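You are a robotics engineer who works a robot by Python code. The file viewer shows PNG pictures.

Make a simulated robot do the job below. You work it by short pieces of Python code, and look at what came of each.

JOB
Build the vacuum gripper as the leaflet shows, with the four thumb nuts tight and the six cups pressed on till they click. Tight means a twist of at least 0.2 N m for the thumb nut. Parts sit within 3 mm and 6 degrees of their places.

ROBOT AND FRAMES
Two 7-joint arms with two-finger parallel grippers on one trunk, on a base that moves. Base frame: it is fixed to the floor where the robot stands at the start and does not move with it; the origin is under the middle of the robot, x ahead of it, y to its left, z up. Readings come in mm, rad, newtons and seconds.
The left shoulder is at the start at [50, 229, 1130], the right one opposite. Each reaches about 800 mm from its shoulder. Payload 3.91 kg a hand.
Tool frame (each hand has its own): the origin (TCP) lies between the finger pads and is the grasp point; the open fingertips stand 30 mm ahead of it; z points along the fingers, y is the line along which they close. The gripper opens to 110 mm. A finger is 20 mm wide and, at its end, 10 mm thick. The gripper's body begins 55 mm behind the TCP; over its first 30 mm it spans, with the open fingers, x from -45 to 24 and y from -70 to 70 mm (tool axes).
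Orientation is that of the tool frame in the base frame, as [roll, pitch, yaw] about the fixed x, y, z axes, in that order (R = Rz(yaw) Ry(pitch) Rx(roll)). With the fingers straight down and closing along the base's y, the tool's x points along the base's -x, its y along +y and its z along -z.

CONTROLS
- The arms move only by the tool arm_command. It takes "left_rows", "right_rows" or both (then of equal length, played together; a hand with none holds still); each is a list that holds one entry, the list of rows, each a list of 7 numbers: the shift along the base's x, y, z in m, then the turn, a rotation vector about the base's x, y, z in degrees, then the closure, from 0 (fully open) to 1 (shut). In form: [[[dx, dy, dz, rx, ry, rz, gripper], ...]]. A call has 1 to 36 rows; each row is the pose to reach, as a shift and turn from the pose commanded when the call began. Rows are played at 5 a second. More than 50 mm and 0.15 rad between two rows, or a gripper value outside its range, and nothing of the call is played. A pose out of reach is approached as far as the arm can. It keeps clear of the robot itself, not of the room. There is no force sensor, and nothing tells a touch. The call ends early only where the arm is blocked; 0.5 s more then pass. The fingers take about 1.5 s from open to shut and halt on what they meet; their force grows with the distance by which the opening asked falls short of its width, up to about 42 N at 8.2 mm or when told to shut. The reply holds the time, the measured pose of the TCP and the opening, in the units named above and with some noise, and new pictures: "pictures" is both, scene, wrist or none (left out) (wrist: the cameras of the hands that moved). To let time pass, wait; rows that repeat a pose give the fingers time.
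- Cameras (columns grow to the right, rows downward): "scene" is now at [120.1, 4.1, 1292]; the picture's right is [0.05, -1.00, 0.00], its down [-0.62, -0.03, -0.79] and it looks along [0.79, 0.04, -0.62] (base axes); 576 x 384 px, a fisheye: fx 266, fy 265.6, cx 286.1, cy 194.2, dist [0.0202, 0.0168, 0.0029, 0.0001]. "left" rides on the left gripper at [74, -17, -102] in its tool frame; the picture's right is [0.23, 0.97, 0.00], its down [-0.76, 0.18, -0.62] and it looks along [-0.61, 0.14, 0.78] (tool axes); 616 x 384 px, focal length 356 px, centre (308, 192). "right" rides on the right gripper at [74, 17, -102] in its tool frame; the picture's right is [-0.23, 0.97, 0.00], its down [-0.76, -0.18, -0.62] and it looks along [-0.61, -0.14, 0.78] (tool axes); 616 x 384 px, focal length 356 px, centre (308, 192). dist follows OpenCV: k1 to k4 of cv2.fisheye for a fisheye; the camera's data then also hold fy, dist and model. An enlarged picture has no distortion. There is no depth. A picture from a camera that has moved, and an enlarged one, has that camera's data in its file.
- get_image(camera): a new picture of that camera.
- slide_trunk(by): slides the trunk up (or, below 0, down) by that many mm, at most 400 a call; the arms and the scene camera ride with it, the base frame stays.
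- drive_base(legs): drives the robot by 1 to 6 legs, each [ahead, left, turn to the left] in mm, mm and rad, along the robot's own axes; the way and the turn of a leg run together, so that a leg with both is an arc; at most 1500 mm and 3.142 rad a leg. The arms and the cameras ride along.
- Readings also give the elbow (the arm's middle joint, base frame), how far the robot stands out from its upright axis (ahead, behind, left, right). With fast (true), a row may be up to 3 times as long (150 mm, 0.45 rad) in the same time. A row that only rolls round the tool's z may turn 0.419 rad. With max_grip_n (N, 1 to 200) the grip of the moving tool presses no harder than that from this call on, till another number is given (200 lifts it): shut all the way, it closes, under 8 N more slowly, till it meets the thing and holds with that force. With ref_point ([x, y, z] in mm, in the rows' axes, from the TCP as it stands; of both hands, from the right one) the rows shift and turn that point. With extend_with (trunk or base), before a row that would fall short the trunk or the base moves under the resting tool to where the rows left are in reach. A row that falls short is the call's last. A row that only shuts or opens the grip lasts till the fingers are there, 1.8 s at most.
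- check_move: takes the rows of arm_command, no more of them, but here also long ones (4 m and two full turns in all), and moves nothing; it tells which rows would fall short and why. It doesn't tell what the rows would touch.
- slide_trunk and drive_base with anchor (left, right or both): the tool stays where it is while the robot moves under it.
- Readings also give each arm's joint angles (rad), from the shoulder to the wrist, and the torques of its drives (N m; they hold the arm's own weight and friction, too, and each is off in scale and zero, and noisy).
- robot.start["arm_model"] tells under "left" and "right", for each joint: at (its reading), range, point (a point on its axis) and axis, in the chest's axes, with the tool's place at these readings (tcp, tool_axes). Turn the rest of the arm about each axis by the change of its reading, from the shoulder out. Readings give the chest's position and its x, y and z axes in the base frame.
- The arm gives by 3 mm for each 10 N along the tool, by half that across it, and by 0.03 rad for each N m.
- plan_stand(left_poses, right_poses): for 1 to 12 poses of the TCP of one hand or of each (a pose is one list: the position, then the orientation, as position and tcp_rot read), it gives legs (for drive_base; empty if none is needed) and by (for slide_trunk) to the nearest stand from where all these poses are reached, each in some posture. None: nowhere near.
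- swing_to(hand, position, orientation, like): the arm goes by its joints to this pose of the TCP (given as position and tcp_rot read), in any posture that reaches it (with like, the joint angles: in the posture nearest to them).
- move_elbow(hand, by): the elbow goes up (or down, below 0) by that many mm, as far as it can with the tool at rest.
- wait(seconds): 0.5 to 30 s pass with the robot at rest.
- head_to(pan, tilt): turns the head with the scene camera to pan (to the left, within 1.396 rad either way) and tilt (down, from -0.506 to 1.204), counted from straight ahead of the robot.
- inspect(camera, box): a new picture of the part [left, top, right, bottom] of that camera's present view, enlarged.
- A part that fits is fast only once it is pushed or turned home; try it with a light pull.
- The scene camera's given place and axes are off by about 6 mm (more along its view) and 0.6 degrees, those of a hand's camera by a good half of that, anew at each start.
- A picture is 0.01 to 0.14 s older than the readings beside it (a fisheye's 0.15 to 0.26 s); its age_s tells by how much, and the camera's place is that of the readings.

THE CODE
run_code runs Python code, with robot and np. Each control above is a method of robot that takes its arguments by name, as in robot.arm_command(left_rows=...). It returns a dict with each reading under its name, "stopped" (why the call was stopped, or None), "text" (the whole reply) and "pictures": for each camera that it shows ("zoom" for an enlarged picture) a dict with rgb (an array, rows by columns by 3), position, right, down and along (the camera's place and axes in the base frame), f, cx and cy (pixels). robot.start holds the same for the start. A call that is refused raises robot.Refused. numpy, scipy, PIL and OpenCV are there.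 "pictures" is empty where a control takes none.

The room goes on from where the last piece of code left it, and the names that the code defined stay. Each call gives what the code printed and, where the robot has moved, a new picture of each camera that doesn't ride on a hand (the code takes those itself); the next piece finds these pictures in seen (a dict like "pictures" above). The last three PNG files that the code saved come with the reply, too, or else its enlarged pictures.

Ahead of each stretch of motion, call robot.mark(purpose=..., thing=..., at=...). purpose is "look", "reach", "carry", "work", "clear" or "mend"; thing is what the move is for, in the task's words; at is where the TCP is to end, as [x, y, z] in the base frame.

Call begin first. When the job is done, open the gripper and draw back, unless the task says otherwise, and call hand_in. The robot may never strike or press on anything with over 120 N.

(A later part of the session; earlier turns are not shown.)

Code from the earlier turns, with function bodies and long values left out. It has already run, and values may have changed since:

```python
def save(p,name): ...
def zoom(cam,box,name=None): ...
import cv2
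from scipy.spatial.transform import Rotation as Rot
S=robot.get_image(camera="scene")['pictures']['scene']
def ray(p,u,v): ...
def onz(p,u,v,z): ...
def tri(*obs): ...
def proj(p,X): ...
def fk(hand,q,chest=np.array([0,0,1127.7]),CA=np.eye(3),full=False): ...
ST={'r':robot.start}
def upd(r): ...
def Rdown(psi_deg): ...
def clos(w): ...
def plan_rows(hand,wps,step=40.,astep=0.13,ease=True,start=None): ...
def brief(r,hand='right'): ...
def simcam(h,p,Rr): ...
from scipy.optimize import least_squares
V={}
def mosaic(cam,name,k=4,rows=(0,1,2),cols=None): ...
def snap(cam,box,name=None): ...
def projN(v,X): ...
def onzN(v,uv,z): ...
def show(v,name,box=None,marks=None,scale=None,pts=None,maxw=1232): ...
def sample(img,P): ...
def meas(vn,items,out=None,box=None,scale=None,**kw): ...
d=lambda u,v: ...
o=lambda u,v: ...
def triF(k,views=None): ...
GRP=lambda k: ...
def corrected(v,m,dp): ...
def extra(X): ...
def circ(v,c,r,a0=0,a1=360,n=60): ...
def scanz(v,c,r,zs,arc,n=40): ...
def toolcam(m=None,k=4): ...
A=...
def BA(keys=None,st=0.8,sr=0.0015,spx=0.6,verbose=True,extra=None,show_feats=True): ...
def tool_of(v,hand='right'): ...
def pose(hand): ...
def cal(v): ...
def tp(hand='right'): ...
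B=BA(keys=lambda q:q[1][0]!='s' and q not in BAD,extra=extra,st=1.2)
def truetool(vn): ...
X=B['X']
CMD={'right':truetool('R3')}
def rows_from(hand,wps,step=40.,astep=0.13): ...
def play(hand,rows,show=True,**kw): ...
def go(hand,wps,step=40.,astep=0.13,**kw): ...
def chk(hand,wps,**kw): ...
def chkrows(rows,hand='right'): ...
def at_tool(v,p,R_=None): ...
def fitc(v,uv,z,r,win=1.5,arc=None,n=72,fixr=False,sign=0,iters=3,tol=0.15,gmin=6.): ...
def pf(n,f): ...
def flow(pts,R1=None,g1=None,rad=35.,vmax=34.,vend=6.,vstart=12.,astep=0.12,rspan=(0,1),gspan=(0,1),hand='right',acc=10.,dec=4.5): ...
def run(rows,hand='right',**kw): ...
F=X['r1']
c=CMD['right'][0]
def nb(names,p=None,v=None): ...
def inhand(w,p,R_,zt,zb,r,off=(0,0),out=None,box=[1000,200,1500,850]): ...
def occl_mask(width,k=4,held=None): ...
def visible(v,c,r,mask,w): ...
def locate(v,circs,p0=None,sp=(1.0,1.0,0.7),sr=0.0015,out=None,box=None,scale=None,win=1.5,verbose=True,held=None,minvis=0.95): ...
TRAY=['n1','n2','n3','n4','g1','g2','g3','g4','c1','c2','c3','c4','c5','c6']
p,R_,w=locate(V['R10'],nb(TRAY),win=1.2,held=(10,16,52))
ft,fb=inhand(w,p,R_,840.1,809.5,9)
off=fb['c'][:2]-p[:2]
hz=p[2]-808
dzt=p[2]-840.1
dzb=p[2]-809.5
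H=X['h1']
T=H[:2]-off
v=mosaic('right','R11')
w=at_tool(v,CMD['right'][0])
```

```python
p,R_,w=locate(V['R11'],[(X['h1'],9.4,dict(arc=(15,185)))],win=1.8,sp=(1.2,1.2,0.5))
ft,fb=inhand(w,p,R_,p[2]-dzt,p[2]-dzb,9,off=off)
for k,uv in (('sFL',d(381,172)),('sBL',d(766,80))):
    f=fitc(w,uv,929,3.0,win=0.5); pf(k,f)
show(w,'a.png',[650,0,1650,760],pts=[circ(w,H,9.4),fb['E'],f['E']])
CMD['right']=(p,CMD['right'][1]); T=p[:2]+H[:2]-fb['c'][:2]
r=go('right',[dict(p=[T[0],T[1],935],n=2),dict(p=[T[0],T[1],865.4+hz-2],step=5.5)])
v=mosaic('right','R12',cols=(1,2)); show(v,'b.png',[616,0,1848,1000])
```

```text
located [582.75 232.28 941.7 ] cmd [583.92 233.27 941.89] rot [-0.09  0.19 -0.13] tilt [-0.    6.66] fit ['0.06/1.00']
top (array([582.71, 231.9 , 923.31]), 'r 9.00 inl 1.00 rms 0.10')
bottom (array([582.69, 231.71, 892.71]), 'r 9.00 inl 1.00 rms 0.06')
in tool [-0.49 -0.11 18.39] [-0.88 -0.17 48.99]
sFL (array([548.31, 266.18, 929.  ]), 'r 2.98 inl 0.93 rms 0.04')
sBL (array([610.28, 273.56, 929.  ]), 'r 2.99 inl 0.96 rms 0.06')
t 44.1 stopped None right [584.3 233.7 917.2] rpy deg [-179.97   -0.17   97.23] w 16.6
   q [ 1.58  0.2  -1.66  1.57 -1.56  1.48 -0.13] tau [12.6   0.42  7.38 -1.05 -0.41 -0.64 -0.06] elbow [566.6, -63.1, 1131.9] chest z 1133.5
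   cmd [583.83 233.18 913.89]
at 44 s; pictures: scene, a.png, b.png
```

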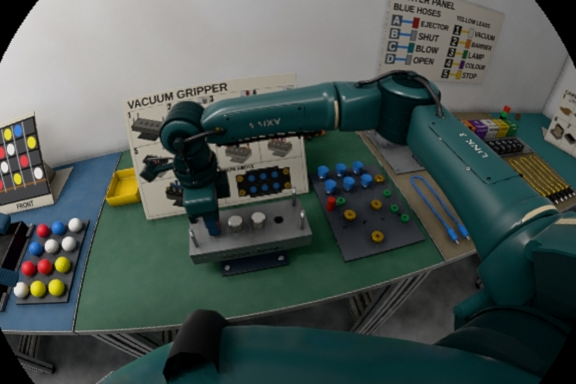

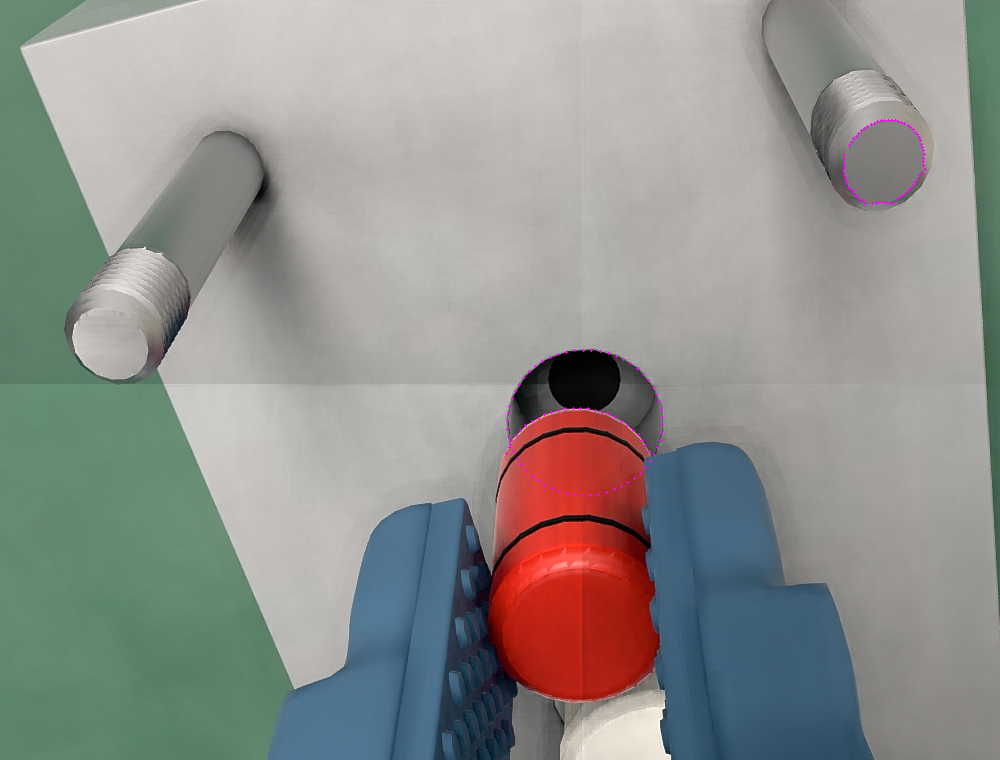

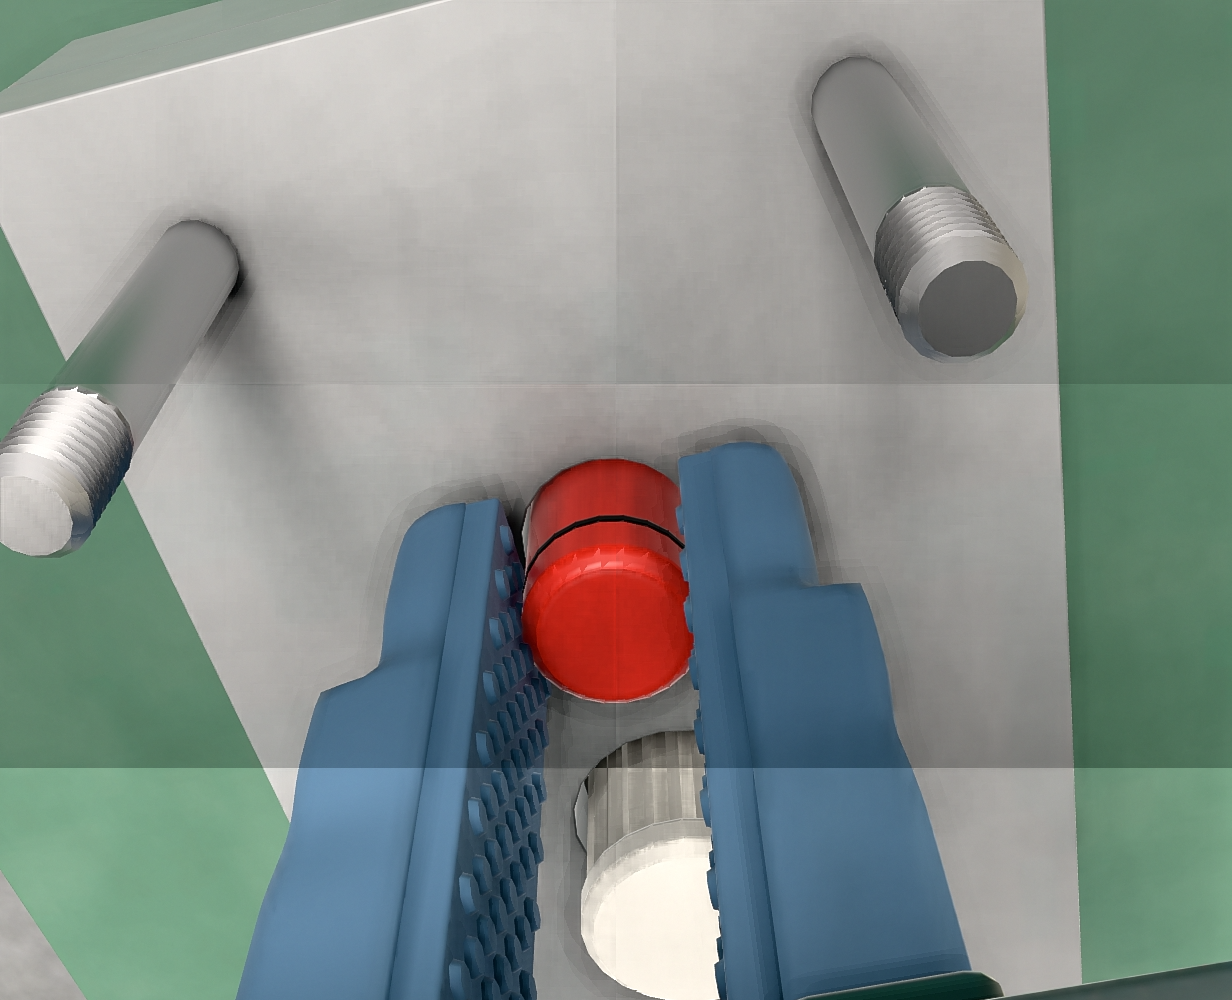

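```python
w11=w
def azof(w,c): return np.degrees(np.arctan2(*(np.array(c)-w['position'])[[1,0]]))
for k,ub,ut in (('sFL',d(440,84),d(381,172)),('sBL',d(724,16),d(766,80))):
    c=onzN(w11,ub,879.4)[0];az=azof(w11,c)
    fb_=fitc(w11,ub,879.4,4,arc=(az+95,az+265),win=1.2,fixr=True,gmin=3); pf(k+' base',fb_)
    for z in (926,928,930): pf('  top',fitc(w11,ut,z,3.0,win=0.5))
w1=B['V']['R1']
for z in (926,928,930):
    for k,ut in (('sFR',d(781,118)),('sBR',d(782,263))): pf(k,fitc(w1,ut,z,3.0,win=0.6))
```

```text
sFL base (array([548.42, 266.18, 879.4 ]), 'r 4.00 inl 0.94 rms 0.13')
  top (array([547.18, 265.12, 926.  ]), 'r 3.06 inl 0.93 rms 0.04')
  top (array([547.93, 265.83, 928.  ]), 'r 3.01 inl 0.93 rms 0.04')
  top (array([548.68, 266.53, 930.  ]), 'r 2.95 inl 0.93 rms 0.04')
sBL base (array([610.34, 273.81, 879.4 ]), 'r 4.00 inl 0.35 rms 0.06')
  top (array([610.81, 272.7 , 926.  ]), 'r 3.07 inl 0.96 rms 0.06')
  top (array([610.46, 273.27, 928.  ]), 'r 3.02 inl 0.96 rms 0.06')
  top (array([610.1 , 273.85, 930.  ]), 'r 2.96 inl 0.96 rms 0.06')
sFR (array([573.94,  69.14, 926.  ]), 'r 3.03 inl 1.00 rms 0.03')
sBR (array([636.55,  76.72, 926.  ]), 'r 3.05 inl 1.00 rms 0.04')
sFR (array([573.28,  68.69, 928.  ]), 'r 3.01 inl 1.00 rms 0.03')
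sBR (array([635.43,  76.21, 928.  ]), 'r 3.03 inl 1.00 rms 0.04')
sFR (array([572.62,  68.24, 930.  ]), 'r 2.99 inl 1.00 rms 0.03')
sBR (array([634.31,  75.71, 930.  ]), 'r 3.00 inl 1.00 rms 0.04')
at 44 s; pictures: none, as the robot has not moved
```

```python
X['sFL']=np.array([548.45,266.3,929.4]);X['sBL']=np.array([610.2,273.7,929.4]);X['sFR']=np.array([572.8,68.4,929.4]);X['sBR']=np.array([634.65,75.85,929.4])
st=lambda k:(X[k],2.98,dict(win=0.6,arc=(0,355)))
p,R_,w=locate(V['R12'],[(X['h1'],9.4,dict(arc=(40,160))),st('sBL'),st('sFL')],p0=CMD['right'][0]+[0,0,2],sp=(1,1,2))
print('foot z',p[2]-hz)
robot.mark(purpose="clear",thing="first red valve",at=[583.8,233.2,995])
r=play('right',[[0,0,0.002,0,0,0,clos(34)]]*2,show=False)
F=X['r2']
robot.mark(purpose="reach",thing="second red valve",at=[F[0],F[1],859])
c=CMD['right'][0]
r=run(flow([[c[0],c[1],998],[F[0]-15,F[1]-5,998],[F[0],F[1],960],[F[0],F[1],897]],rad=[30,60,30],g1=clos(36),gspan=(0.3,0.7)))
v=mosaic('right','R13'); 
p,R_,w=locate(v,nb(TRAY),win=1.5)
ft=fitc(w,F,840.1,9,arc=[(200,350)],win=1.5,fixr=True); pf('top',ft)
show(w,'a.png',[0,0,2464,1152],pts=[ft['E']],marks={k:projN(w,X[k])[0] for k in X if k[0] in 'ngc'})
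```

```text
located [584.23 233.46 915.36] cmd [583.83 233.18 913.89] rot [-4.25  2.87 -0.49] tilt [-2.85  1.02] fit ['0.08/1.00', '0.10/0.87', '0.06/0.65']
foot z 864.8694170856828
16 every row is in reach
t 48.3 stopped None right [677.8 -18.5 897.9] rpy deg [179.79  -0.52  97.06] w 35.8
   q [ 1.55  0.89 -1.68  1.72 -1.6   1.44 -0.66] tau [12.58  0.86  8.61 -0.72 -0.04 -0.1  -0.09] elbow [509.0, -267.0, 1128.8] chest z 1133.1
   cmd [676.65 -19.25 897.  ]
located [677.39 -19.03 898.43] cmd [676.65 -19.25 897.  ] rot [2.23 0.73 3.49] tilt [ 2.31 11.27] fit ['0.08/1.00', '0.05/1.00', '0.05/1.00', '0.06/1.00']
top (array([676.52, -19.32, 840.1 ]), 'r 9.00 inl 1.00 rms 0.08')
at 48 s; pictures: scene, a.png
```

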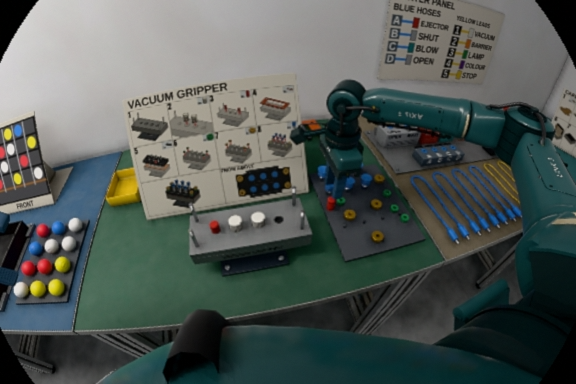

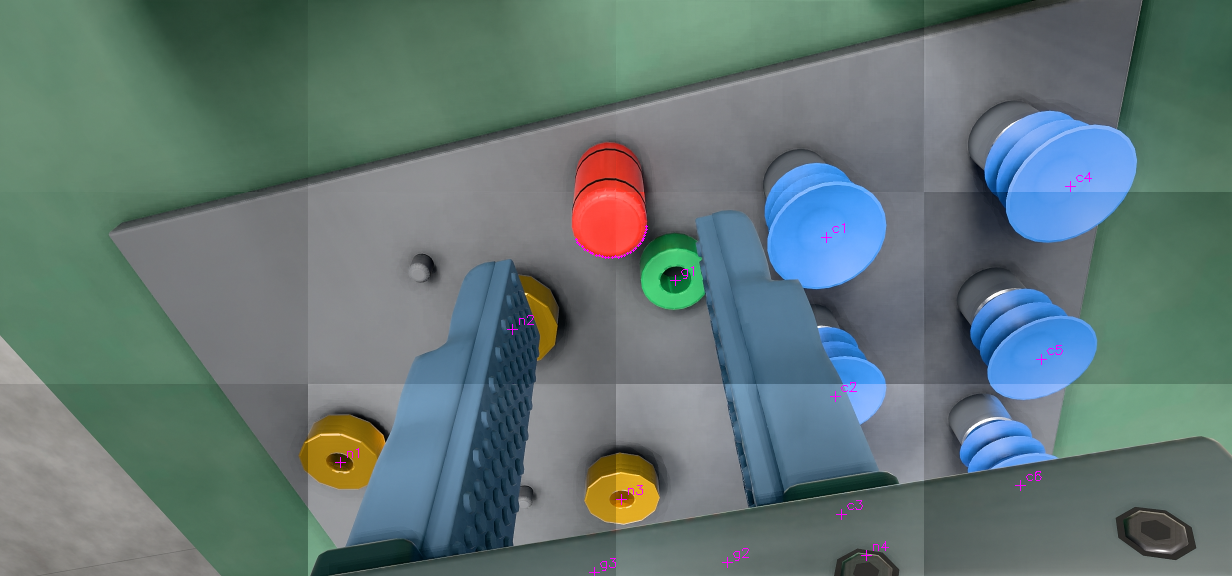

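```python
tc=toolcam(B['M']['right'])
for uv in ((1699,537.7),(1636.7,538),(1590,425)):
    o,dv=ray(tc,*uv)
    for xx in (9.7,7): print(uv,xx,o+dv*(xx-o[0])/dv[0]-[0,25.75,0])
CMD['right']=(p,CMD['right'][1])
r=go('right',[dict(p=[F[0],F[1],878],n=2,g=clos(28)),dict(p=[F[0],F[1],861],step=8.5)])
r=play('right',[[0,0,0,0,0,0,1.0]],max_grip_n=25)
v=mosaic('right','R14')
p,R_,w=locate(v,nb(TRAY),win=1.2,held=(10,16,54))
ft,fb=inhand(w,p,R_,840.1,809.5,9,out='b.png')
off=fb['c'][:2]-p[:2]; hz=p[2]-808; dzt=p[2]-840.1; dzb=p[2]-809.5
CMD['right']=(p,CMD['right'][1])
H=X['h4'];T=H[:2]-off
assert np.linalg.norm(off)<3 and 15<r['right_width']<18.5
robot.mark(purpose="carry",thing="second red valve",at=[T[0],T[1],865.5+hz])
r=run(flow([[p[0],p[1],1015],[T[0],T[1],1015],[T[0],T[1],879.4+hz+12]],rad=[60,35]))
v=mosaic('right','R15'); w=at_tool(v,CMD['right'][0])
show(w,'a.png',[0,0,2464,1152],pts=[circ(w,H,9.4)])
```

```text
(1699, 537.7) 9.7 [ 9.7 14.9  0.7]
(1699, 537.7) 7 [ 7.   15.92  4.97]
(1636.7, 538) 9.7 [ 9.7  10.43  2.52]
(1636.7, 538) 7 [ 7.   11.26  6.87]
(1590, 425) 9.7 [ 9.7  10.91 23.39]
(1590, 425) 7 [ 7.   11.77 28.64]
t 49.4 stopped None right [678.2 -18.3 860.4] rpy deg [179.79  -0.52  97.06] w 28.2
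   q [ 1.48  0.87 -1.71  1.69 -1.65  1.37 -0.66] tau [12.84  1.84  8.35 -0.24 -0.05 -0.17 -0.1 ] elbow [511.2, -259.6, 1111.7] chest z 1133.0
   cmd [676.65 -19.25 861.  ]
t 50.4 stopped None right [678.2 -18.5 860.3] rpy deg [179.68  -0.52  97.06] w 16.5
   q [ 1.48  0.87 -1.71  1.69 -1.65  1.37 -0.66] tau [12.95  1.22  8.46 -0.27  0.   -0.08 -0.1 ] elbow [511.2, -259.6, 1111.7] chest z 1133.0
   cmd [676.65 -19.25 861.  ]
located [676.98 -18.53 859.45] cmd [676.65 -19.25 861.  ] rot [ 0.02 -0.5   1.48] tilt [3.85 7.74] fit ['0.12/1.00', '0.05/1.00']
top (array([677.19, -19.45, 840.1 ]), 'r 9.00 inl 1.00 rms 0.06')
bottom (array([677.77, -19.29, 809.5 ]), 'r 9.00 inl 1.00 rms 0.05')
in tool [-1.07  0.   19.34] [-1.2   0.45 49.94]
14 every row is in reach
t 53.6 stopped None right [597.3 110.7 944.2] rpy deg [179.68  -0.46  97.06] w 16.5
   q [ 1.63  0.6  -1.63  1.87 -1.54  1.52 -0.22] tau [13.14  0.43  8.51 -0.86 -0.03 -0.14 -0.05] elbow [546.4, -186.1, 1145.1] chest z 1133.0
   cmd [597.85 110.29 942.85]
at 54 s; pictures: scene, b.png, a.png
```

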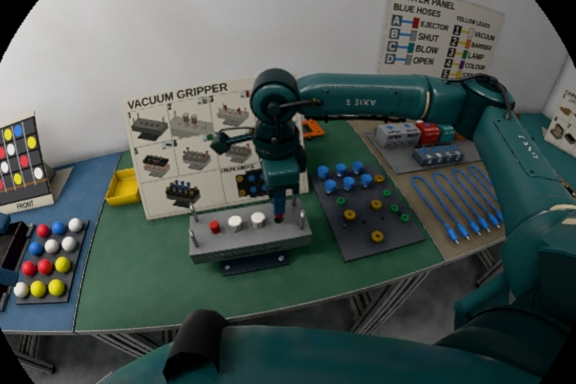

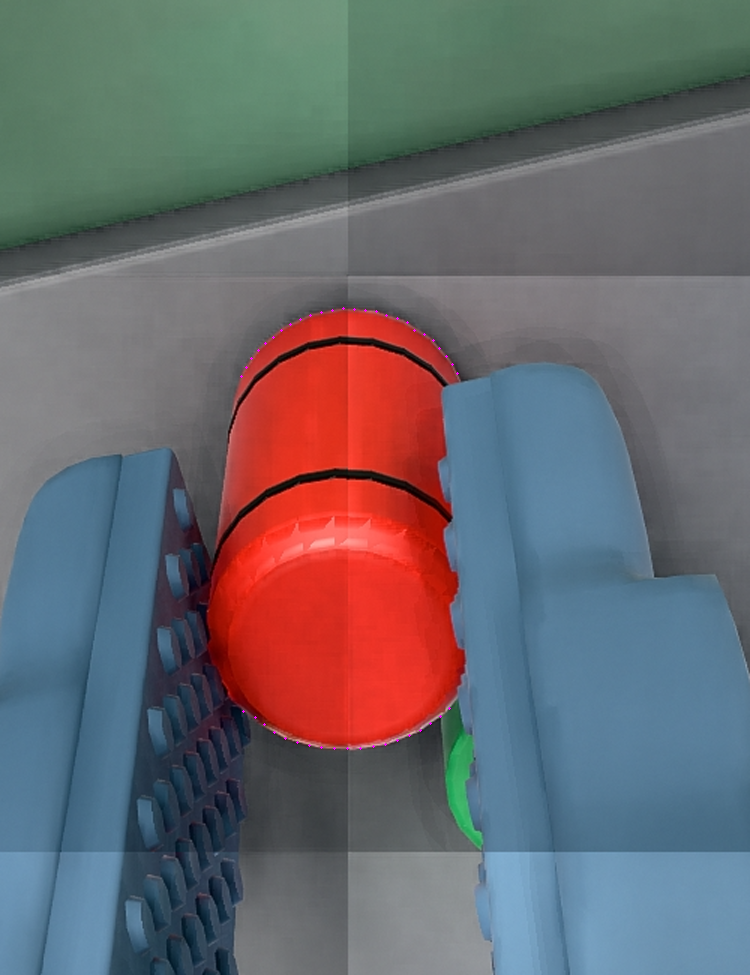

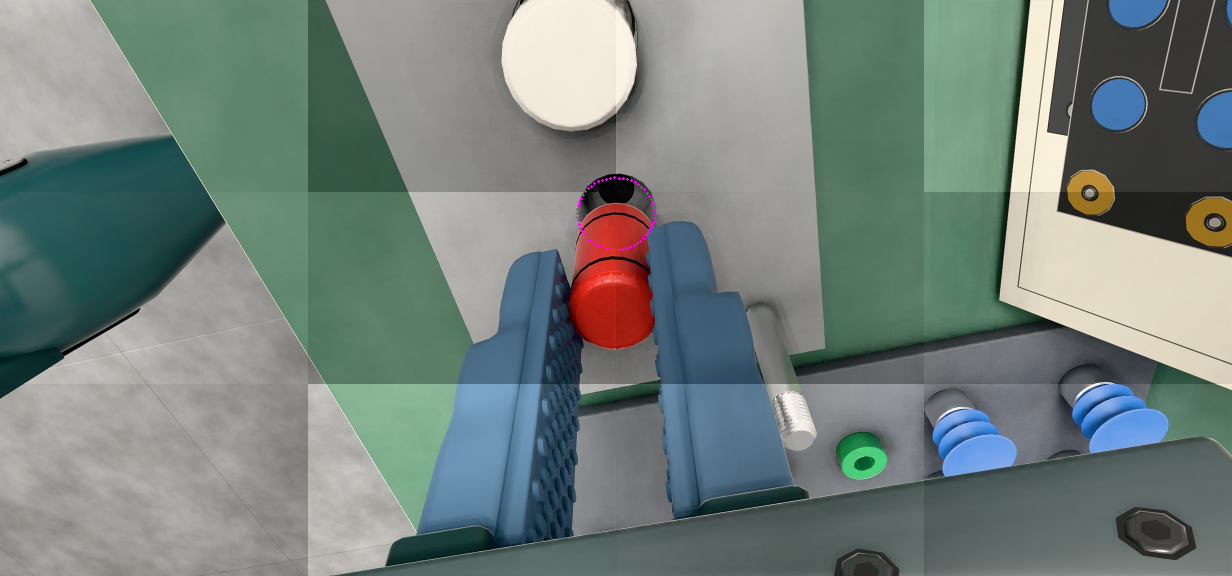

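```python
p,R_,w=locate(V['R15'],[(X['h4'],9.4,dict(arc=(15,185))),(X['sBR'],2.98,dict(win=1.0,arc=(0,355),gmin=3))]+nb(['g1']),win=1.8,sp=(1.2,1.2,0.7))
ft,fb=inhand(w,p,R_,p[2]-dzt,p[2]-dzb,9,off=off)
CMD['right']=(p,CMD['right'][1]); T=p[:2]+H[:2]-fb['c'][:2]; print('shift',T-p[:2])
assert np.linalg.norm(T-p[:2])<2.5
r=go('right',[dict(p=[T[0],T[1],936],n=2),dict(p=[T[0],T[1],865.4+hz-2],step=5.5)])
v=mosaic('right','R16'); 
p,R_,w=locate(v,[(X['h4'],9.4,dict(arc=(40,160)))]+nb(['g1']),p0=CMD['right'][0]+[0,0,2],sp=(1,1,2))
print('foot z',p[2]-hz)
show(v,'b.png',[616,0,1848,1000])
```

```text
located [598.09 110.05 943.01] cmd [597.85 110.29 942.85] rot [-9.66  7.86  4.47] tilt [-3.6  -2.17] fit ['0.10/1.00', '0.10/0.99', '0.07/1.00']
top (array([598.03, 109.18, 923.67]), 'r 9.00 inl 1.00 rms 0.08')
bottom (array([598.48, 108.9 , 893.07]), 'r 9.00 inl 1.00 rms 0.05')
in tool [-0.83 -0.09 19.35] [-1.11  0.43 49.95]
shift [0.17 0.63]
t 55.1 stopped None right [598.7 111.3 918.6] rpy deg [179.68  -0.52  97.06] w 16.5
   q [ 1.58  0.59 -1.66  1.87 -1.59  1.48 -0.22] tau [11.05  0.15  7.19 -1.02 -0.06 -0.26 -0.12] elbow [549.6, -187.7, 1133.0] chest z 1133.1
   cmd [598.25 110.69 914.85]
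located [597.75 110.54 917.18] cmd [598.25 110.69 914.85] rot [-0.07  0.16 -0.08] tilt [4.3  8.73] fit ['0.08/1.00']
foot z 865.7363175077334
at 55 s; pictures: scene, b.png
```

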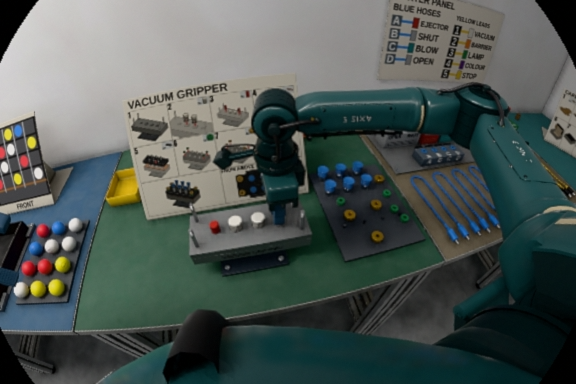

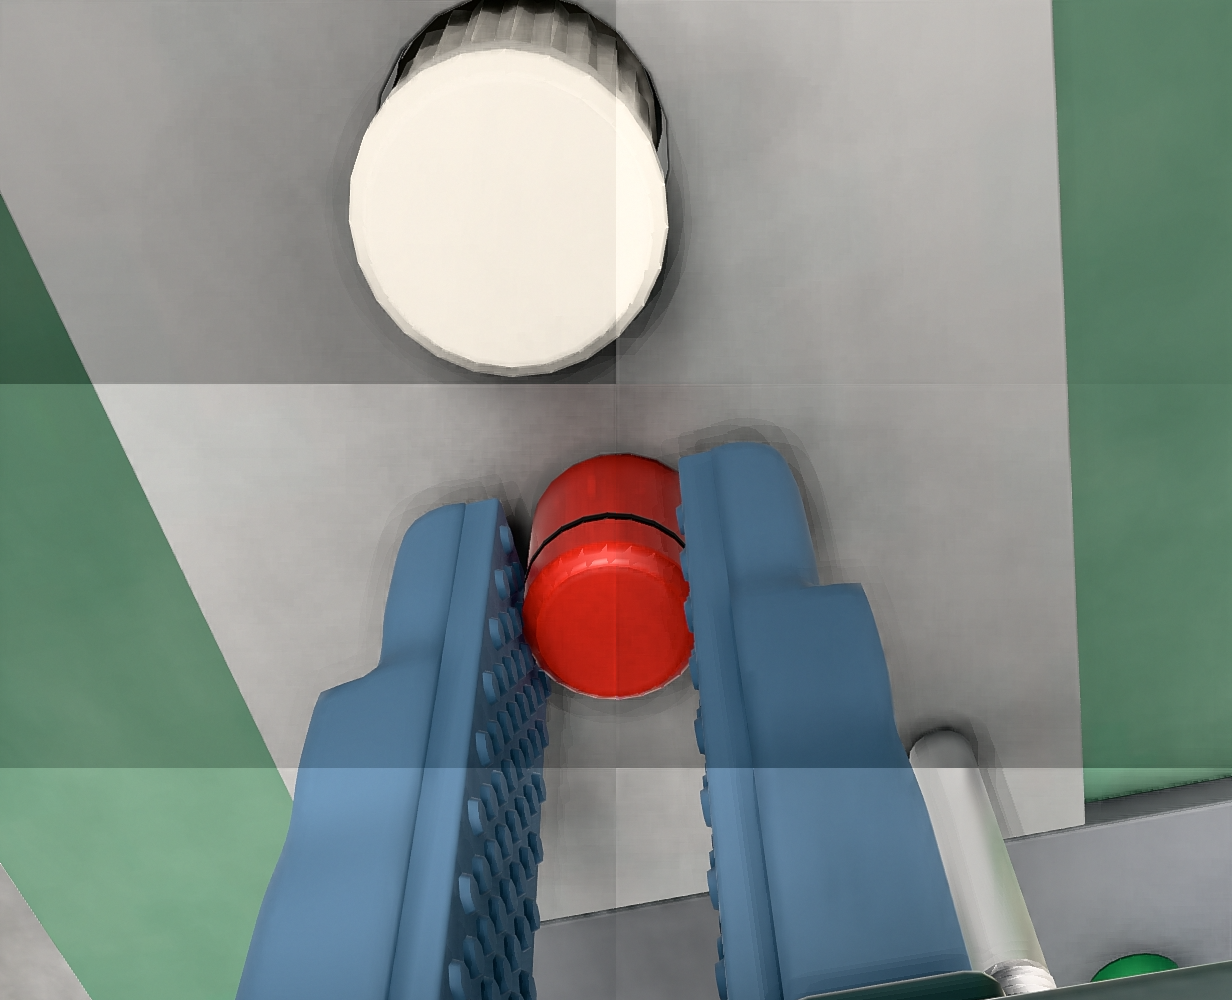

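```python
robot.mark(purpose="clear",thing="second red valve",at=[598,110,1010])
r=play('right',[[0,0,0.002,0,0,0,clos(34)]]*2,show=False)
c=CMD['right'][0]
r=run(flow([[c[0],c[1],1010]],vend=14,dec=10))
g1v=snap('scene',[280,105,340,160],'S2g'); show(g1v,'a.png',scale=1.5)
Av=dict(rgb=np.array(A['rgb']).astype(np.uint8),f=A['f'],cx=A['cx']-.5,cy=A['cy']-.5,cam='scene',**{q:np.array(A[q],float) for q in ('position','right','down','along')})
show(Av,'b.png',[230,250,420,390],scale=5)
```

```text
5 every row is in reach
t 57.6 stopped None right [ 598.8  111.3 1011.7] rpy deg [179.68  -0.52  97.06] w 33.7
   q [ 1.73  0.59 -1.54  1.84 -1.42  1.64 -0.23] tau [12.8   0.84  8.21 -1.21 -0.06 -0.14 -0.08] elbow [545.8, -186.7, 1174.5] chest z 1133.0
   cmd [ 598.25  110.69 1010.  ]
Traceback (most recent call last):
  File "code50", line 7, in <module>
    Av=dict(rgb=np.array(A['rgb']).astype(np.uint8),f=A['f'],cx=A['cx']-.5,cy=A['cy']-.5,cam='scene',**{q:np.array(A[q],float) for q in ('position','right','down','along')})
                         ~^^^^^^^
IndexError: only integers, slices (`:`), ellipsis (`...`), numpy.newaxis (`None`) and integer or boolean arrays are valid indices
at 58 s; pictures: scene, a.png
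```

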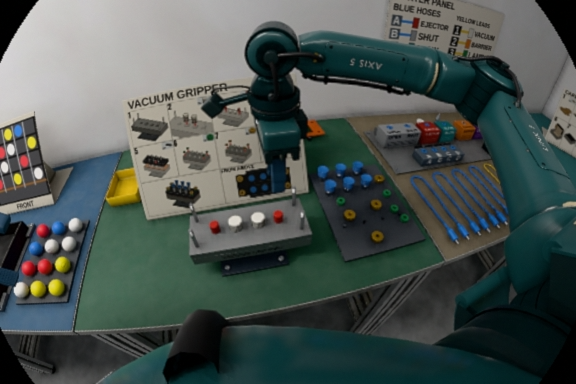

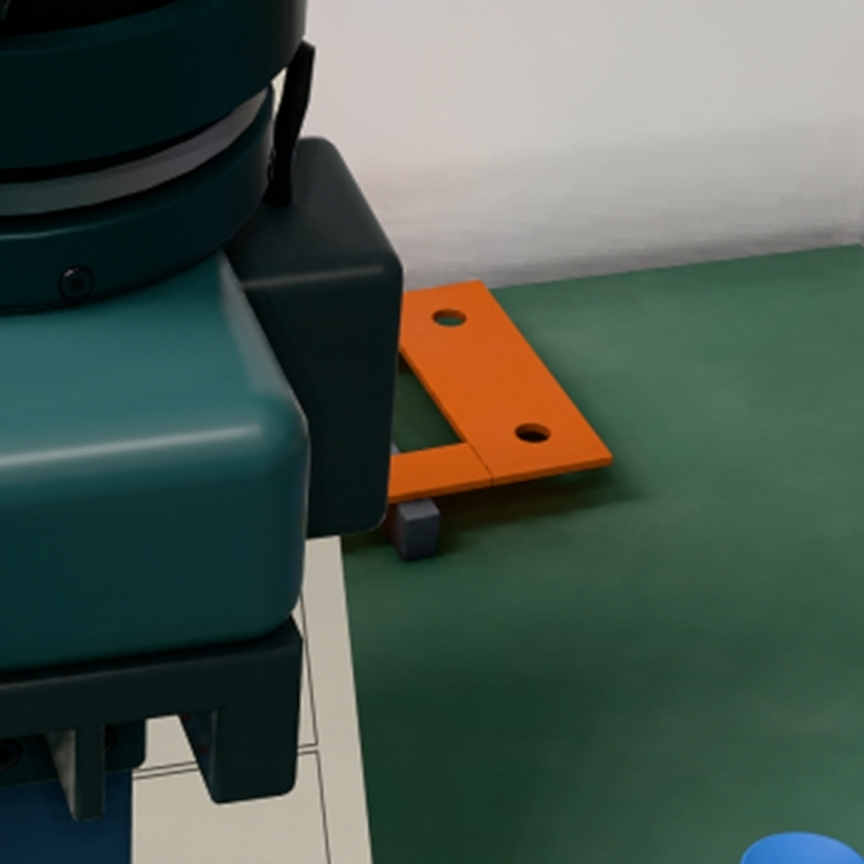

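```python
wg=cal(V['S2g'])
pts_={'hF':(533/1.5,433/1.5),'hB':(449/1.5,317/1.5),'cF':(611/1.5,457/1.5),'cB':(483/1.5,281/1.5),'edgeF':(390/1.5,497/1.5),'inF':(465/1.5,443/1.5),'restbot':(420/1.5,558/1.5),'table back':(858/1.5,245/1.5)}
for z in (803,815,825,835):
    Q={k:onzN(wg,uv,z)[0] for k,uv in pts_.items()}
    print(z,{k:q[:2].round(1).tolist() for k,q in Q.items()},'holes %.1f width %.1f'%(np.linalg.norm(Q['hF']-Q['hB']),np.linalg.norm(Q['cF']-Q['cB'])))
# leaflet corners
Sl=snap('scene',[110,60,320,230],'S2l'); show(Sl,'a.png',scale=1.5)
w15=at_tool(V['R15'],[597.9,110.1,943]); print('leaflet BR',onzN(w15,d(1000,300),806))
wl=cal(V['L1']); print('leaflet BL',onzN(wl,(616+884,1018),806),'BR',onzN(wl,(616+335,410),806))
```

```text
803 {'hF': [1026.6, -61.7], 'hB': [1089.6, -49.4], 'cF': [1012.5, -80.5], 'cB': [1108.5, -62.8], 'edgeF': [999.9, -17.7], 'inF': [1023.7, -42.3], 'restbot': [970.8, -20.9], 'table back': [1116.7, -176.9]} holes 64.2 width 97.6
815 {'hF': [1007.8, -57.0], 'hB': [1069.2, -45.0], 'cF': [994.1, -75.3], 'cB': [1087.6, -58.1], 'edgeF': [981.7, -14.1], 'inF': [1005.0, -38.1], 'restbot': [953.4, -17.3], 'table back': [1095.7, -169.4]} holes 62.6 width 95.1
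825 {'hF': [992.2, -53.1], 'hB': [1052.3, -41.4], 'cF': [978.7, -71.0], 'cB': [1070.3, -54.1], 'edgeF': [966.6, -11.1], 'inF': [989.4, -34.6], 'restbot': [938.9, -14.2], 'table back': [1078.1, -163.1]} holes 61.2 width 93.1
835 {'hF': [976.5, -49.2], 'hB': [1035.3, -37.7], 'cF': [963.3, -66.7], 'cB': [1052.9, -50.2], 'edgeF': [951.5, -8.1], 'inF': [973.8, -31.1], 'restbot': [924.4, -11.1], 'table back': [1060.6, -156.8]} holes 59.9 width 91.1
leaflet BR [[740.05  23.73 806.  ]]
leaflet BL [[685.04 438.55 806.  ]] BR [[738.97  24.53 806.  ]]
at 58 s; pictures: a.png
```

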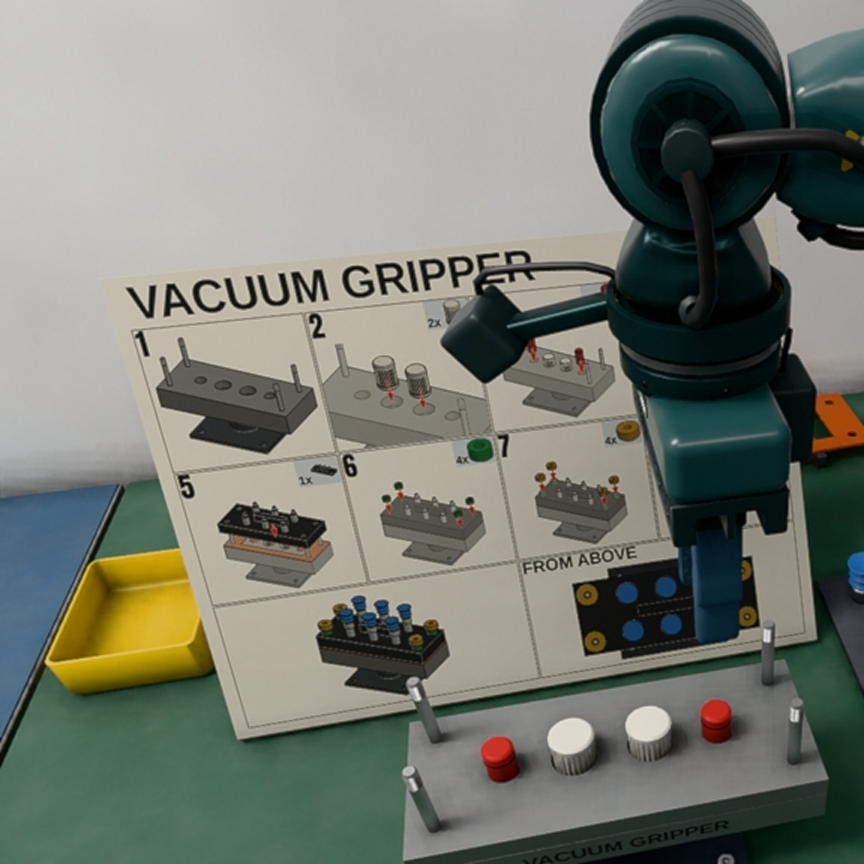

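```python
wS=cal(V['S2l']); e=np.array([-55.,415,0]);e/=np.linalg.norm(e)
for nm,uv,c in (('TL',(103/1.5,277/1.5),[685,439,806]),('TR',(777/1.5,214/1.5),[740,24,806])):
    o,dv=ray(wS,*uv); print(nm,o+dv*((np.array(c)-o)@e)/(dv@e))
oS,dS=ray(corrected(dict(S,position=np.array(S['position'])),B['M']['scene'],np.zeros(6)),286,97); print('TR from start',oS+dS*((np.array([740,24,806])-oS)@e)/(dS@e))
print(tri((wS,777/1.5,214/1.5),(corrected(dict(S,position=np.array(S['position'])),B['M']['scene'],np.zeros(6)),286,97)))
def ps(hand,poses):
    t=robot.plan_stand(**{hand+'_poses':[list(map(float,p[:3]))+[np.pi,0.,float(np.radians(p[3]))] for p in poses]})['text'].replace('\n',' '); print(hand,poses,t)
ps('right',[[-900,0,900,0]])
for psi in (-79,101):
    ps('right',[[1012,49,845,psi]])
    ps('right',[[1012,49,845,psi],[591,171,905,psi-4],[591,171,990,psi-4]])
    ps('right',[[974,42,845,psi]])
ps('right',[[980,300,870,97]]);ps('left',[[980,300,870,97]]);ps('left',[[1012,49,845,101]])
```

```text
TL [ 844.91  460.19 1061.43]
TR [ 871.51   41.43 1071.76]
TR from start [ 797.88   31.67 1088.01]
(array([ 913.77,   35.84, 1054.74]), [1.9, 1.9])
right [[-900, 0, 900, 0]] legs: [[-675.0, 150.0, 0.0]] by: 0.0
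right [[1012, 49, 845, -79]] legs: [[75.0, -150.0, 0.0], [0.0, 0.0, 1.047]] by: -200.0
right [[1012, 49, 845, -79], [591, 171, 905, -83], [591, 171, 990, -83]] legs: [[75.0, -75.0, 0.0], [0.0, 0.0, 1.047]] by: -200.0
right [[974, 42, 845, -79]] legs: [[75.0, -150.0, 0.0], [0.0, 0.0, 1.047]] by: -200.0
right [[1012, 49, 845, 101]] legs: [[75.0, -150.0, 0.0], [0.0, 0.0, 1.047]] by: -200.0
right [[1012, 49, 845, 101], [591, 171, 905, 97], [591, 171, 990, 97]] legs: [[75.0, -75.0, 0.0], [0.0, 0.0, 1.047]] by: -200.0
right [[974, 42, 845, 101]] legs: [[75.0, -150.0, 0.0], [0.0, 0.0, 1.047]] by: -200.0
right [[980, 300, 870, 97]] legs: [[75.0, 75.0, 0.0], [0.0, 0.0, 1.047]] by: -100.0
left [[980, 300, 870, 97]] legs: [[75.0, 0.0, 0.0], [0.0, 0.0, -1.047]] by: -100.0
left [[1012, 49, 845, 101]] legs: [[75.0, -150.0, 0.0], [0.0, 0.0, -1.571]] by: -100.0
at 58 s; pictures: scene
```

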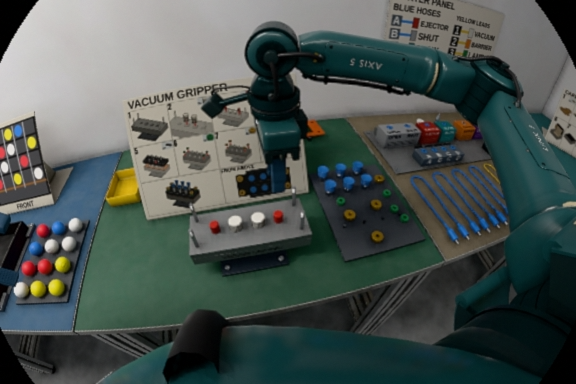

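```python
w4=at_tool(V['R4'],[593.3,149.6,945.7])
show(V['R11'],'a.png',[0,400,800,1100]);show(V['R15'],'b.png',[0,200,800,900])
v=mosaic('right','R17',rows=(0,1,2,3),cols=(0,1)); show(v,'c.png',[0,0,1232,1536],scale=0.6)
print('table edge',onzN(w11,[(90*2,0),(400*2,505*2)],803.5),onzN(w15,[(92*2,0),(415*2,530*2)],803.5))
```

```text
table edge [[432.17 282.2  803.5 ]
 [459.56  58.36 803.5 ]] [[448.19 160.47 803.5 ]
 [476.49 -82.78 803.5 ]]
at 58 s; pictures: a.png, b.png, c.png
```

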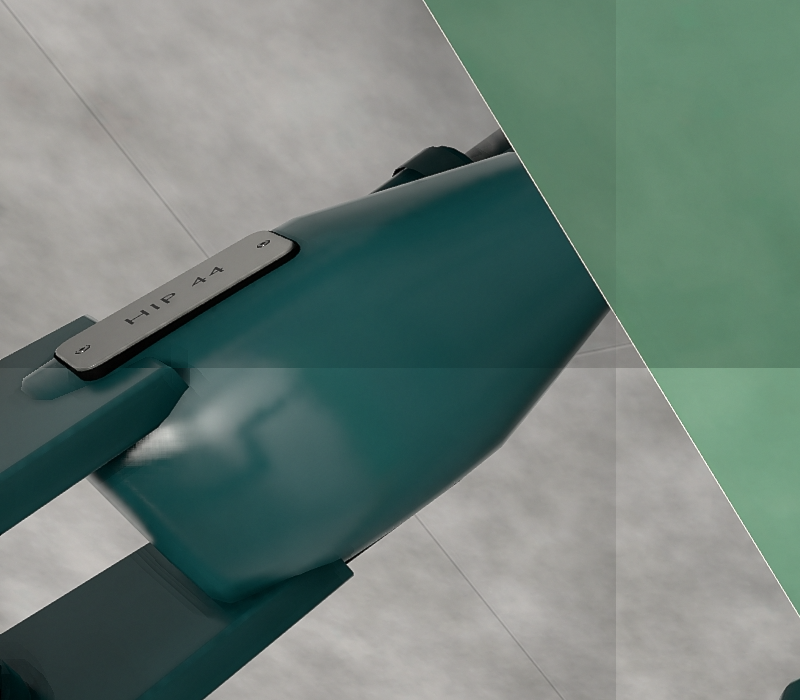

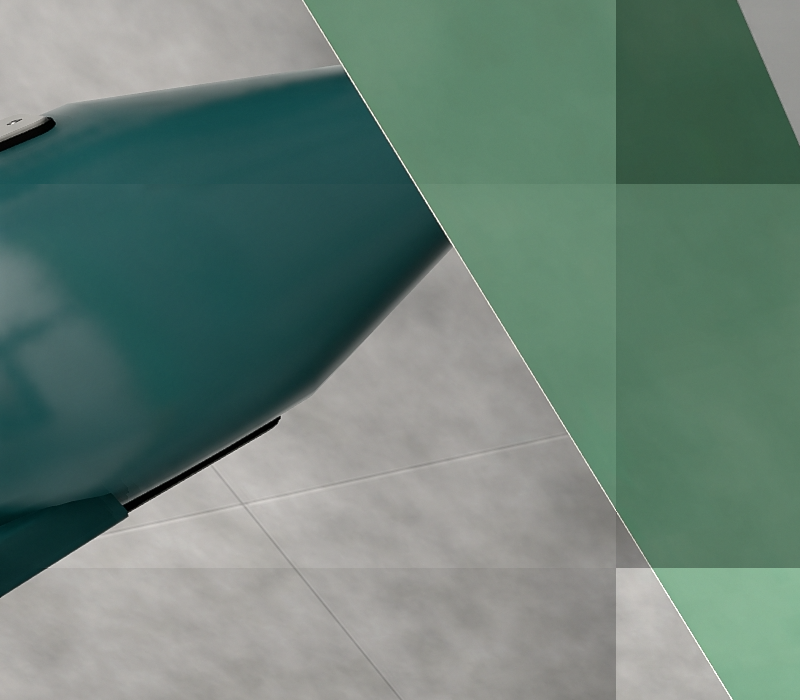

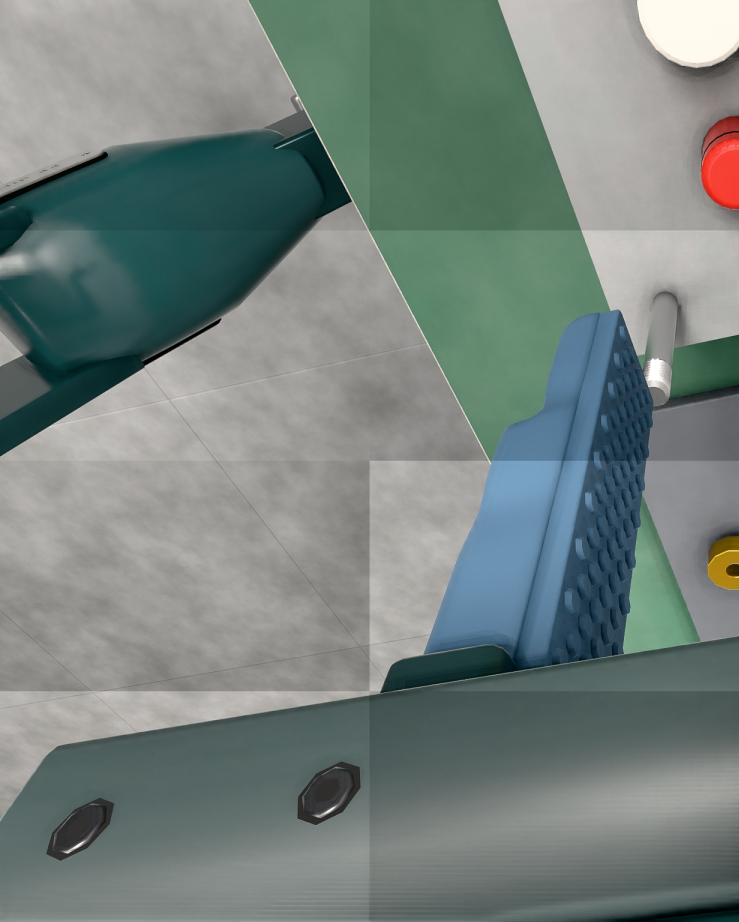

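```python
w17=cal(V['R17'])
print('label end',tri((w11,298,647),(w15,54,322),(w17,107/.6,154/.6)))
print('right plate end',tri((w15,280,618),(w17,220/.6,319/.6)))
print('fork end',tri((w11,352,972),(w15,128,714),(w17,143/.6,362/.6)))
c=np.array([163.8,131,0]);Hd=Rot.from_euler('z',0.201)
for nm,P_ in (('label',tri((w11,298,647),(w15,54,322),(w17,107/.6,154/.6))[0]),('fork',tri((w11,352,972),(w15,128,714),(w17,143/.6,362/.6))[0])): print(nm,Hd.inv().apply(P_-c))
for z in (200,300,400): print(z,Hd.inv().apply(onzN(w17,[(325/.6,190/.6),(275/.6,135/.6)],z)-c))
print(ST['r']['text'])
```

```text
label end (array([230.01,  61.93, 608.31]), [1.0, 0.9, 0.3])
right plate end (array([232.62, -54.5 , 593.56]), [0.1, 0.1])
fork end (array([228.13, -42.27, 669.27]), [0.9, 1.1, 0.8])
label [ 51.09 -80.9  608.31]
fork [  28.44 -182.62  669.27]
200 [[ -75.06 -221.48  200.  ]
 [ -89.9  -155.67  200.  ]]
300 [[ -18.03 -201.11  300.  ]
 [ -31.24 -142.53  300.  ]]
400 [[  39.   -180.74  400.  ]
 [  27.42 -129.39  400.  ]]
t: 57.6
left_position: [397.4, 474.5, 1099.7]
left_tcp_rot: [-2.233, -0.034, -2.936]
left_width: 110.0
left_joint angles: [1.644, 1.688, -1.342, 2.086, -0.6, 1.44, -2.648]
left_joint torques: [5.01, -1.3, 3.79, -0.91, 0.52, -0.31, -0.05]
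left_elbow: [85.1, 665.3, 1137.3]
right_position: [598.8, 111.3, 1011.7]
right_tcp_rot: [3.136, -0.009, 1.694]
right_width: 33.7
right_joint angles: [1.728, 0.59, -1.539, 1.845, -1.417, 1.641, -0.229]
right_joint torques: [12.8, 0.84, 8.21, -1.21, -0.06, -0.14, -0.08]
right_elbow: [545.8, -186.7, 1174.5]
right joints allow a turn about the tool's z of: [3.316, -2.793]
trunk travel left (down, up): [-351.0, 152.0]
robot x, y, heading: [164.2, 131.4, 0.201]
stands out: [483.0, 295.0, 598.0, 442.0]
chest position: [159.8, 128.6, 1133.0]
chest axes: [[0.9798, 0.2001, 0.0], [-0.2001, 0.9798, 0.0], [0.0, 0.0, 1.0]]
head pan, tilt: [-0.298, 0.799]
at 58 s; pictures: none, as the robot has not moved
```

```python
robot.mark(purpose="reach",thing="gasket",at=[1021,5,845])
rows=flow([[680,-60,1010],[770,-140,990]],R1=Rdown(5),g1=0.0,rad=60,vend=14,dec=10,astep=0.14,gspan=(0.1,0.8))
r=run(rows)
def legs_to(x,y,hd):
    x0,y0,h0=ST['r']['robot x, y, heading']; th=hd-h0
    dsp=Rot.from_euler('z',-h0-th/2).apply([x-x0,y-y0,0])/np.sinc(th/2/np.pi)
    return [[float(dsp[0]),float(dsp[1]),float(th)]]
lg=legs_to(258,10,np.radians(68)); print(lg)
upd(robot.head_to(pan=-0.75,tilt=0.7))
r=upd(robot.drive_base(legs=lg,anchor="right")); print(r['text'])
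```

```text
13 every row is in reach
t 60.7 stopped None right [ 770.2 -139.7  991.5] rpy deg [179.91  -0.34   4.58] w 107.5
   q [ 1.73  0.91 -1.67  1.24 -1.49  1.62  0.45] tau [14.32 -0.05  8.18 -0.98 -0.1  -0.15 -0.02] elbow [500.8, -276.1, 1162.1] chest z 1132.8
   cmd [ 770. -140.  990.]
[[-5.763092602757276, -159.70491732395172, 0.9858238913561441]]
t: 69.6
left_position: [125.2, 416.2, 1099.9]
left_tcp_rot: [-2.235, -0.032, -2.054]
left_width: 110.0
left_joint angles: [1.595, 1.689, -1.295, 2.084, -0.597, 1.438, -2.651]
left_joint torques: [4.74, -0.75, 3.46, -0.73, 0.5, -0.25, 0.0]
left_elbow: [-223.0, 296.9, 1139.0]
right_position: [772.2, -141.3, 990.5]
right_tcp_rot: [3.138, -0.007, 0.081]
right_width: 107.5
right_joint angles: [1.854, 2.395, -1.461, 2.166, -1.583, 1.934, 0.759]
right_joint torques: [-3.65, -2.15, 7.43, -0.61, -0.03, -0.07, -0.07]
right_elbow: [569.8, -336.1, 1073.8]
trunk travel left (down, up): [-352.0, 151.0]
robot x, y, heading: [238.1, 16.1, 1.091]
stands out: [351.0, 295.0, 598.0, 638.0]
chest position: [240.6, 14.5, 1131.0]
chest axes: [[0.4665, 0.8845, 0.0], [-0.8845, 0.4665, 0.0003], [0.0003, -0.0002, 1.0]]
head pan, tilt: [-0.749, 0.7]
cut short: leg 1
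at 70 s; pictures: scene
```

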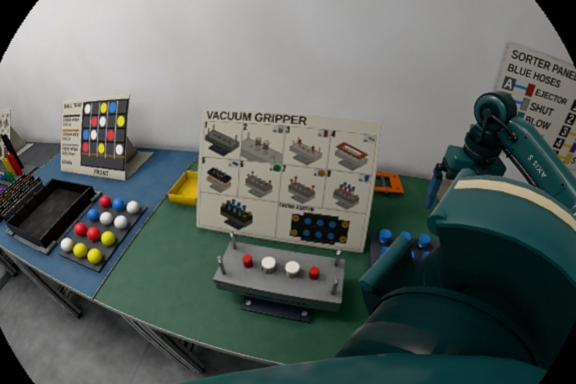

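```python
print(r['stopped'])
CMD['right']=(0.5*(pose('right')[0]+np.array(r['right_position'])),Rdown(5))
def Rtilt(psi,tau):
    # fingers lean away from the camera side by tau (camera goes low)
    return Rdown(psi)*Rot.from_euler('y',-tau,degrees=True)
print(Rtilt(-79,20).apply([0,0,1]))
rows=flow([[910,-135,1010],[1005,-45,1020]],R1=Rtilt(-79,22),rad=60,vend=10,dec=8,astep=0.14)
r=run(rows)
v=mosaic('right','G1'); show(v,'a.png',[0,0,2464,1152])
```

```text
None
[-0.07  0.34 -0.94]
12 every row is in reach
t 72.4 stopped None right [1004.9  -43.7 1020.2] rpy deg [179.74  21.54 -79.13] w 107.5
   q [ 1.45  1.66 -1.21  0.96 -1.33  1.7   1.81] tau [ 3.75  3.13  6.97  0.23  0.41 -0.2  -0.11] elbow [735.9, -198.2, 1142.0] chest z 1132.2
   cmd [1005.  -45. 1020.]
at 72 s; pictures: scene, a.png
```

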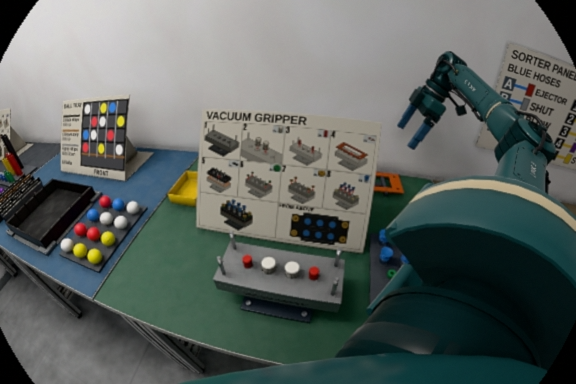

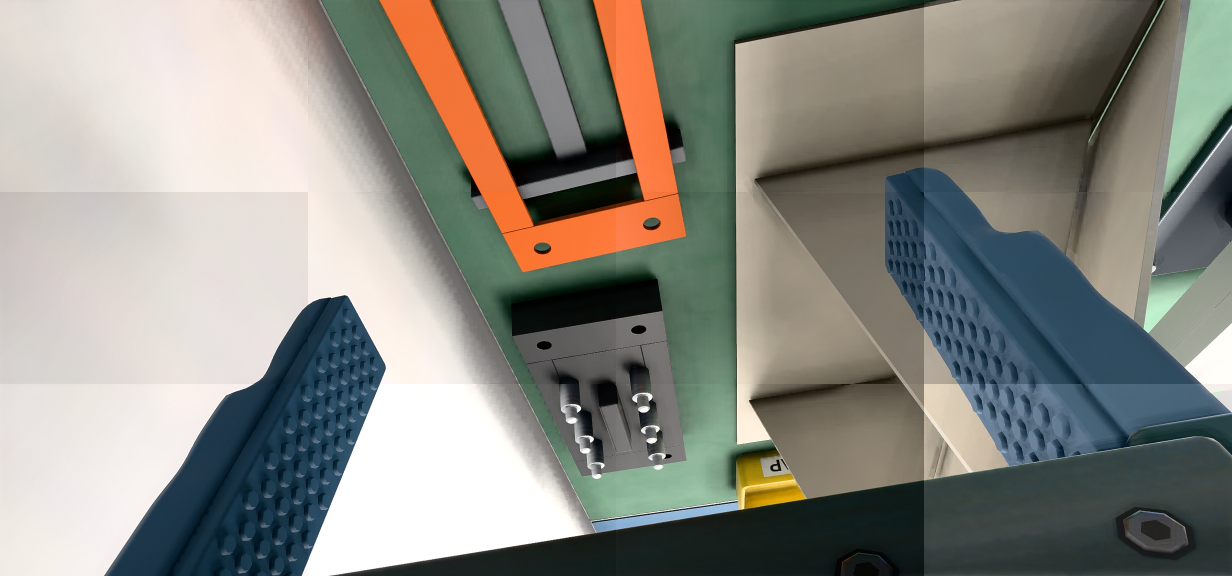

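```python
wG=at_tool(V['G1'],0.5*(CMD['right'][0]+tool_of(V['G1'])[0]))
show(V['G1'],'a.png',[900,200,1450,1000],scale=1.5)
print('back edge',onzN(wG,[d(322,0),d(595,530)],803.5))
print('stand plate',onzN(wG,[d(736,43),d(738,443),d(755,180),d(750,401)],805))
for z in (817,819.5,822):
    a=fitc(wG,d(652,223),z,5.2,win=1.5);b=fitc(wG,d(542,248),z,5.2,win=1.5)
    print(z,a['c'],b['c'],a['r'],b['r'],np.linalg.norm(a['c']-b['c']))
for z in (825,828,831):
    a=fitc(wG,d(638,329),z,4.7,win=1.5);b=fitc(wG,d(544,345),z,4.7,win=1.5)
    print(z,a['c'],b['c'],a['r'],b['r'],np.linalg.norm(a['c']-b['c']))
gs=snap('scene',[365,160,415,210],'S3g'); show(gs,'b.png',scale=1.5)
cz=snap('right',[245,150,355,245],'G1c'); show(cz,'c.png',scale=2)
```

```text
back edge [[1099.86   13.44  803.5 ]
 [1022.88  672.71  803.5 ]]
stand plate [[931.67  45.32 805.  ]
 [877.51 461.64 805.  ]
 [911.03 127.44 805.  ]
 [877.76 379.64 805.  ]]
817 [968.2  141.23 817.  ] [1029.12  153.15  817.  ] 4.853616896220192 4.816918780232098 62.07980579654459
819.5 [968.56 138.52 819.5 ] [1028.92  150.33  819.5 ] 4.808464942279849 4.772103542271284 61.50168600080794
822 [968.93 135.81 822.  ] [1028.72  147.51  822.  ] 4.763366972903682 4.727290983619386 60.92359626753518
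825 [975.75 229.4  825.  ] [1037.71  237.5   825.  ] 4.88124424492381 4.8923241182864015 62.49251815838991
828 [976.11 225.03 828.  ] [1037.36  233.04  828.  ] 4.82502950513634 4.836001196102383 61.77279545776713
831 [976.48 220.67 831.  ] [1037.01  228.58  831.  ] 4.768665901430019 4.779656054436849 61.05318206702187
at 72 s; pictures: a.png, b.png, c.png
```

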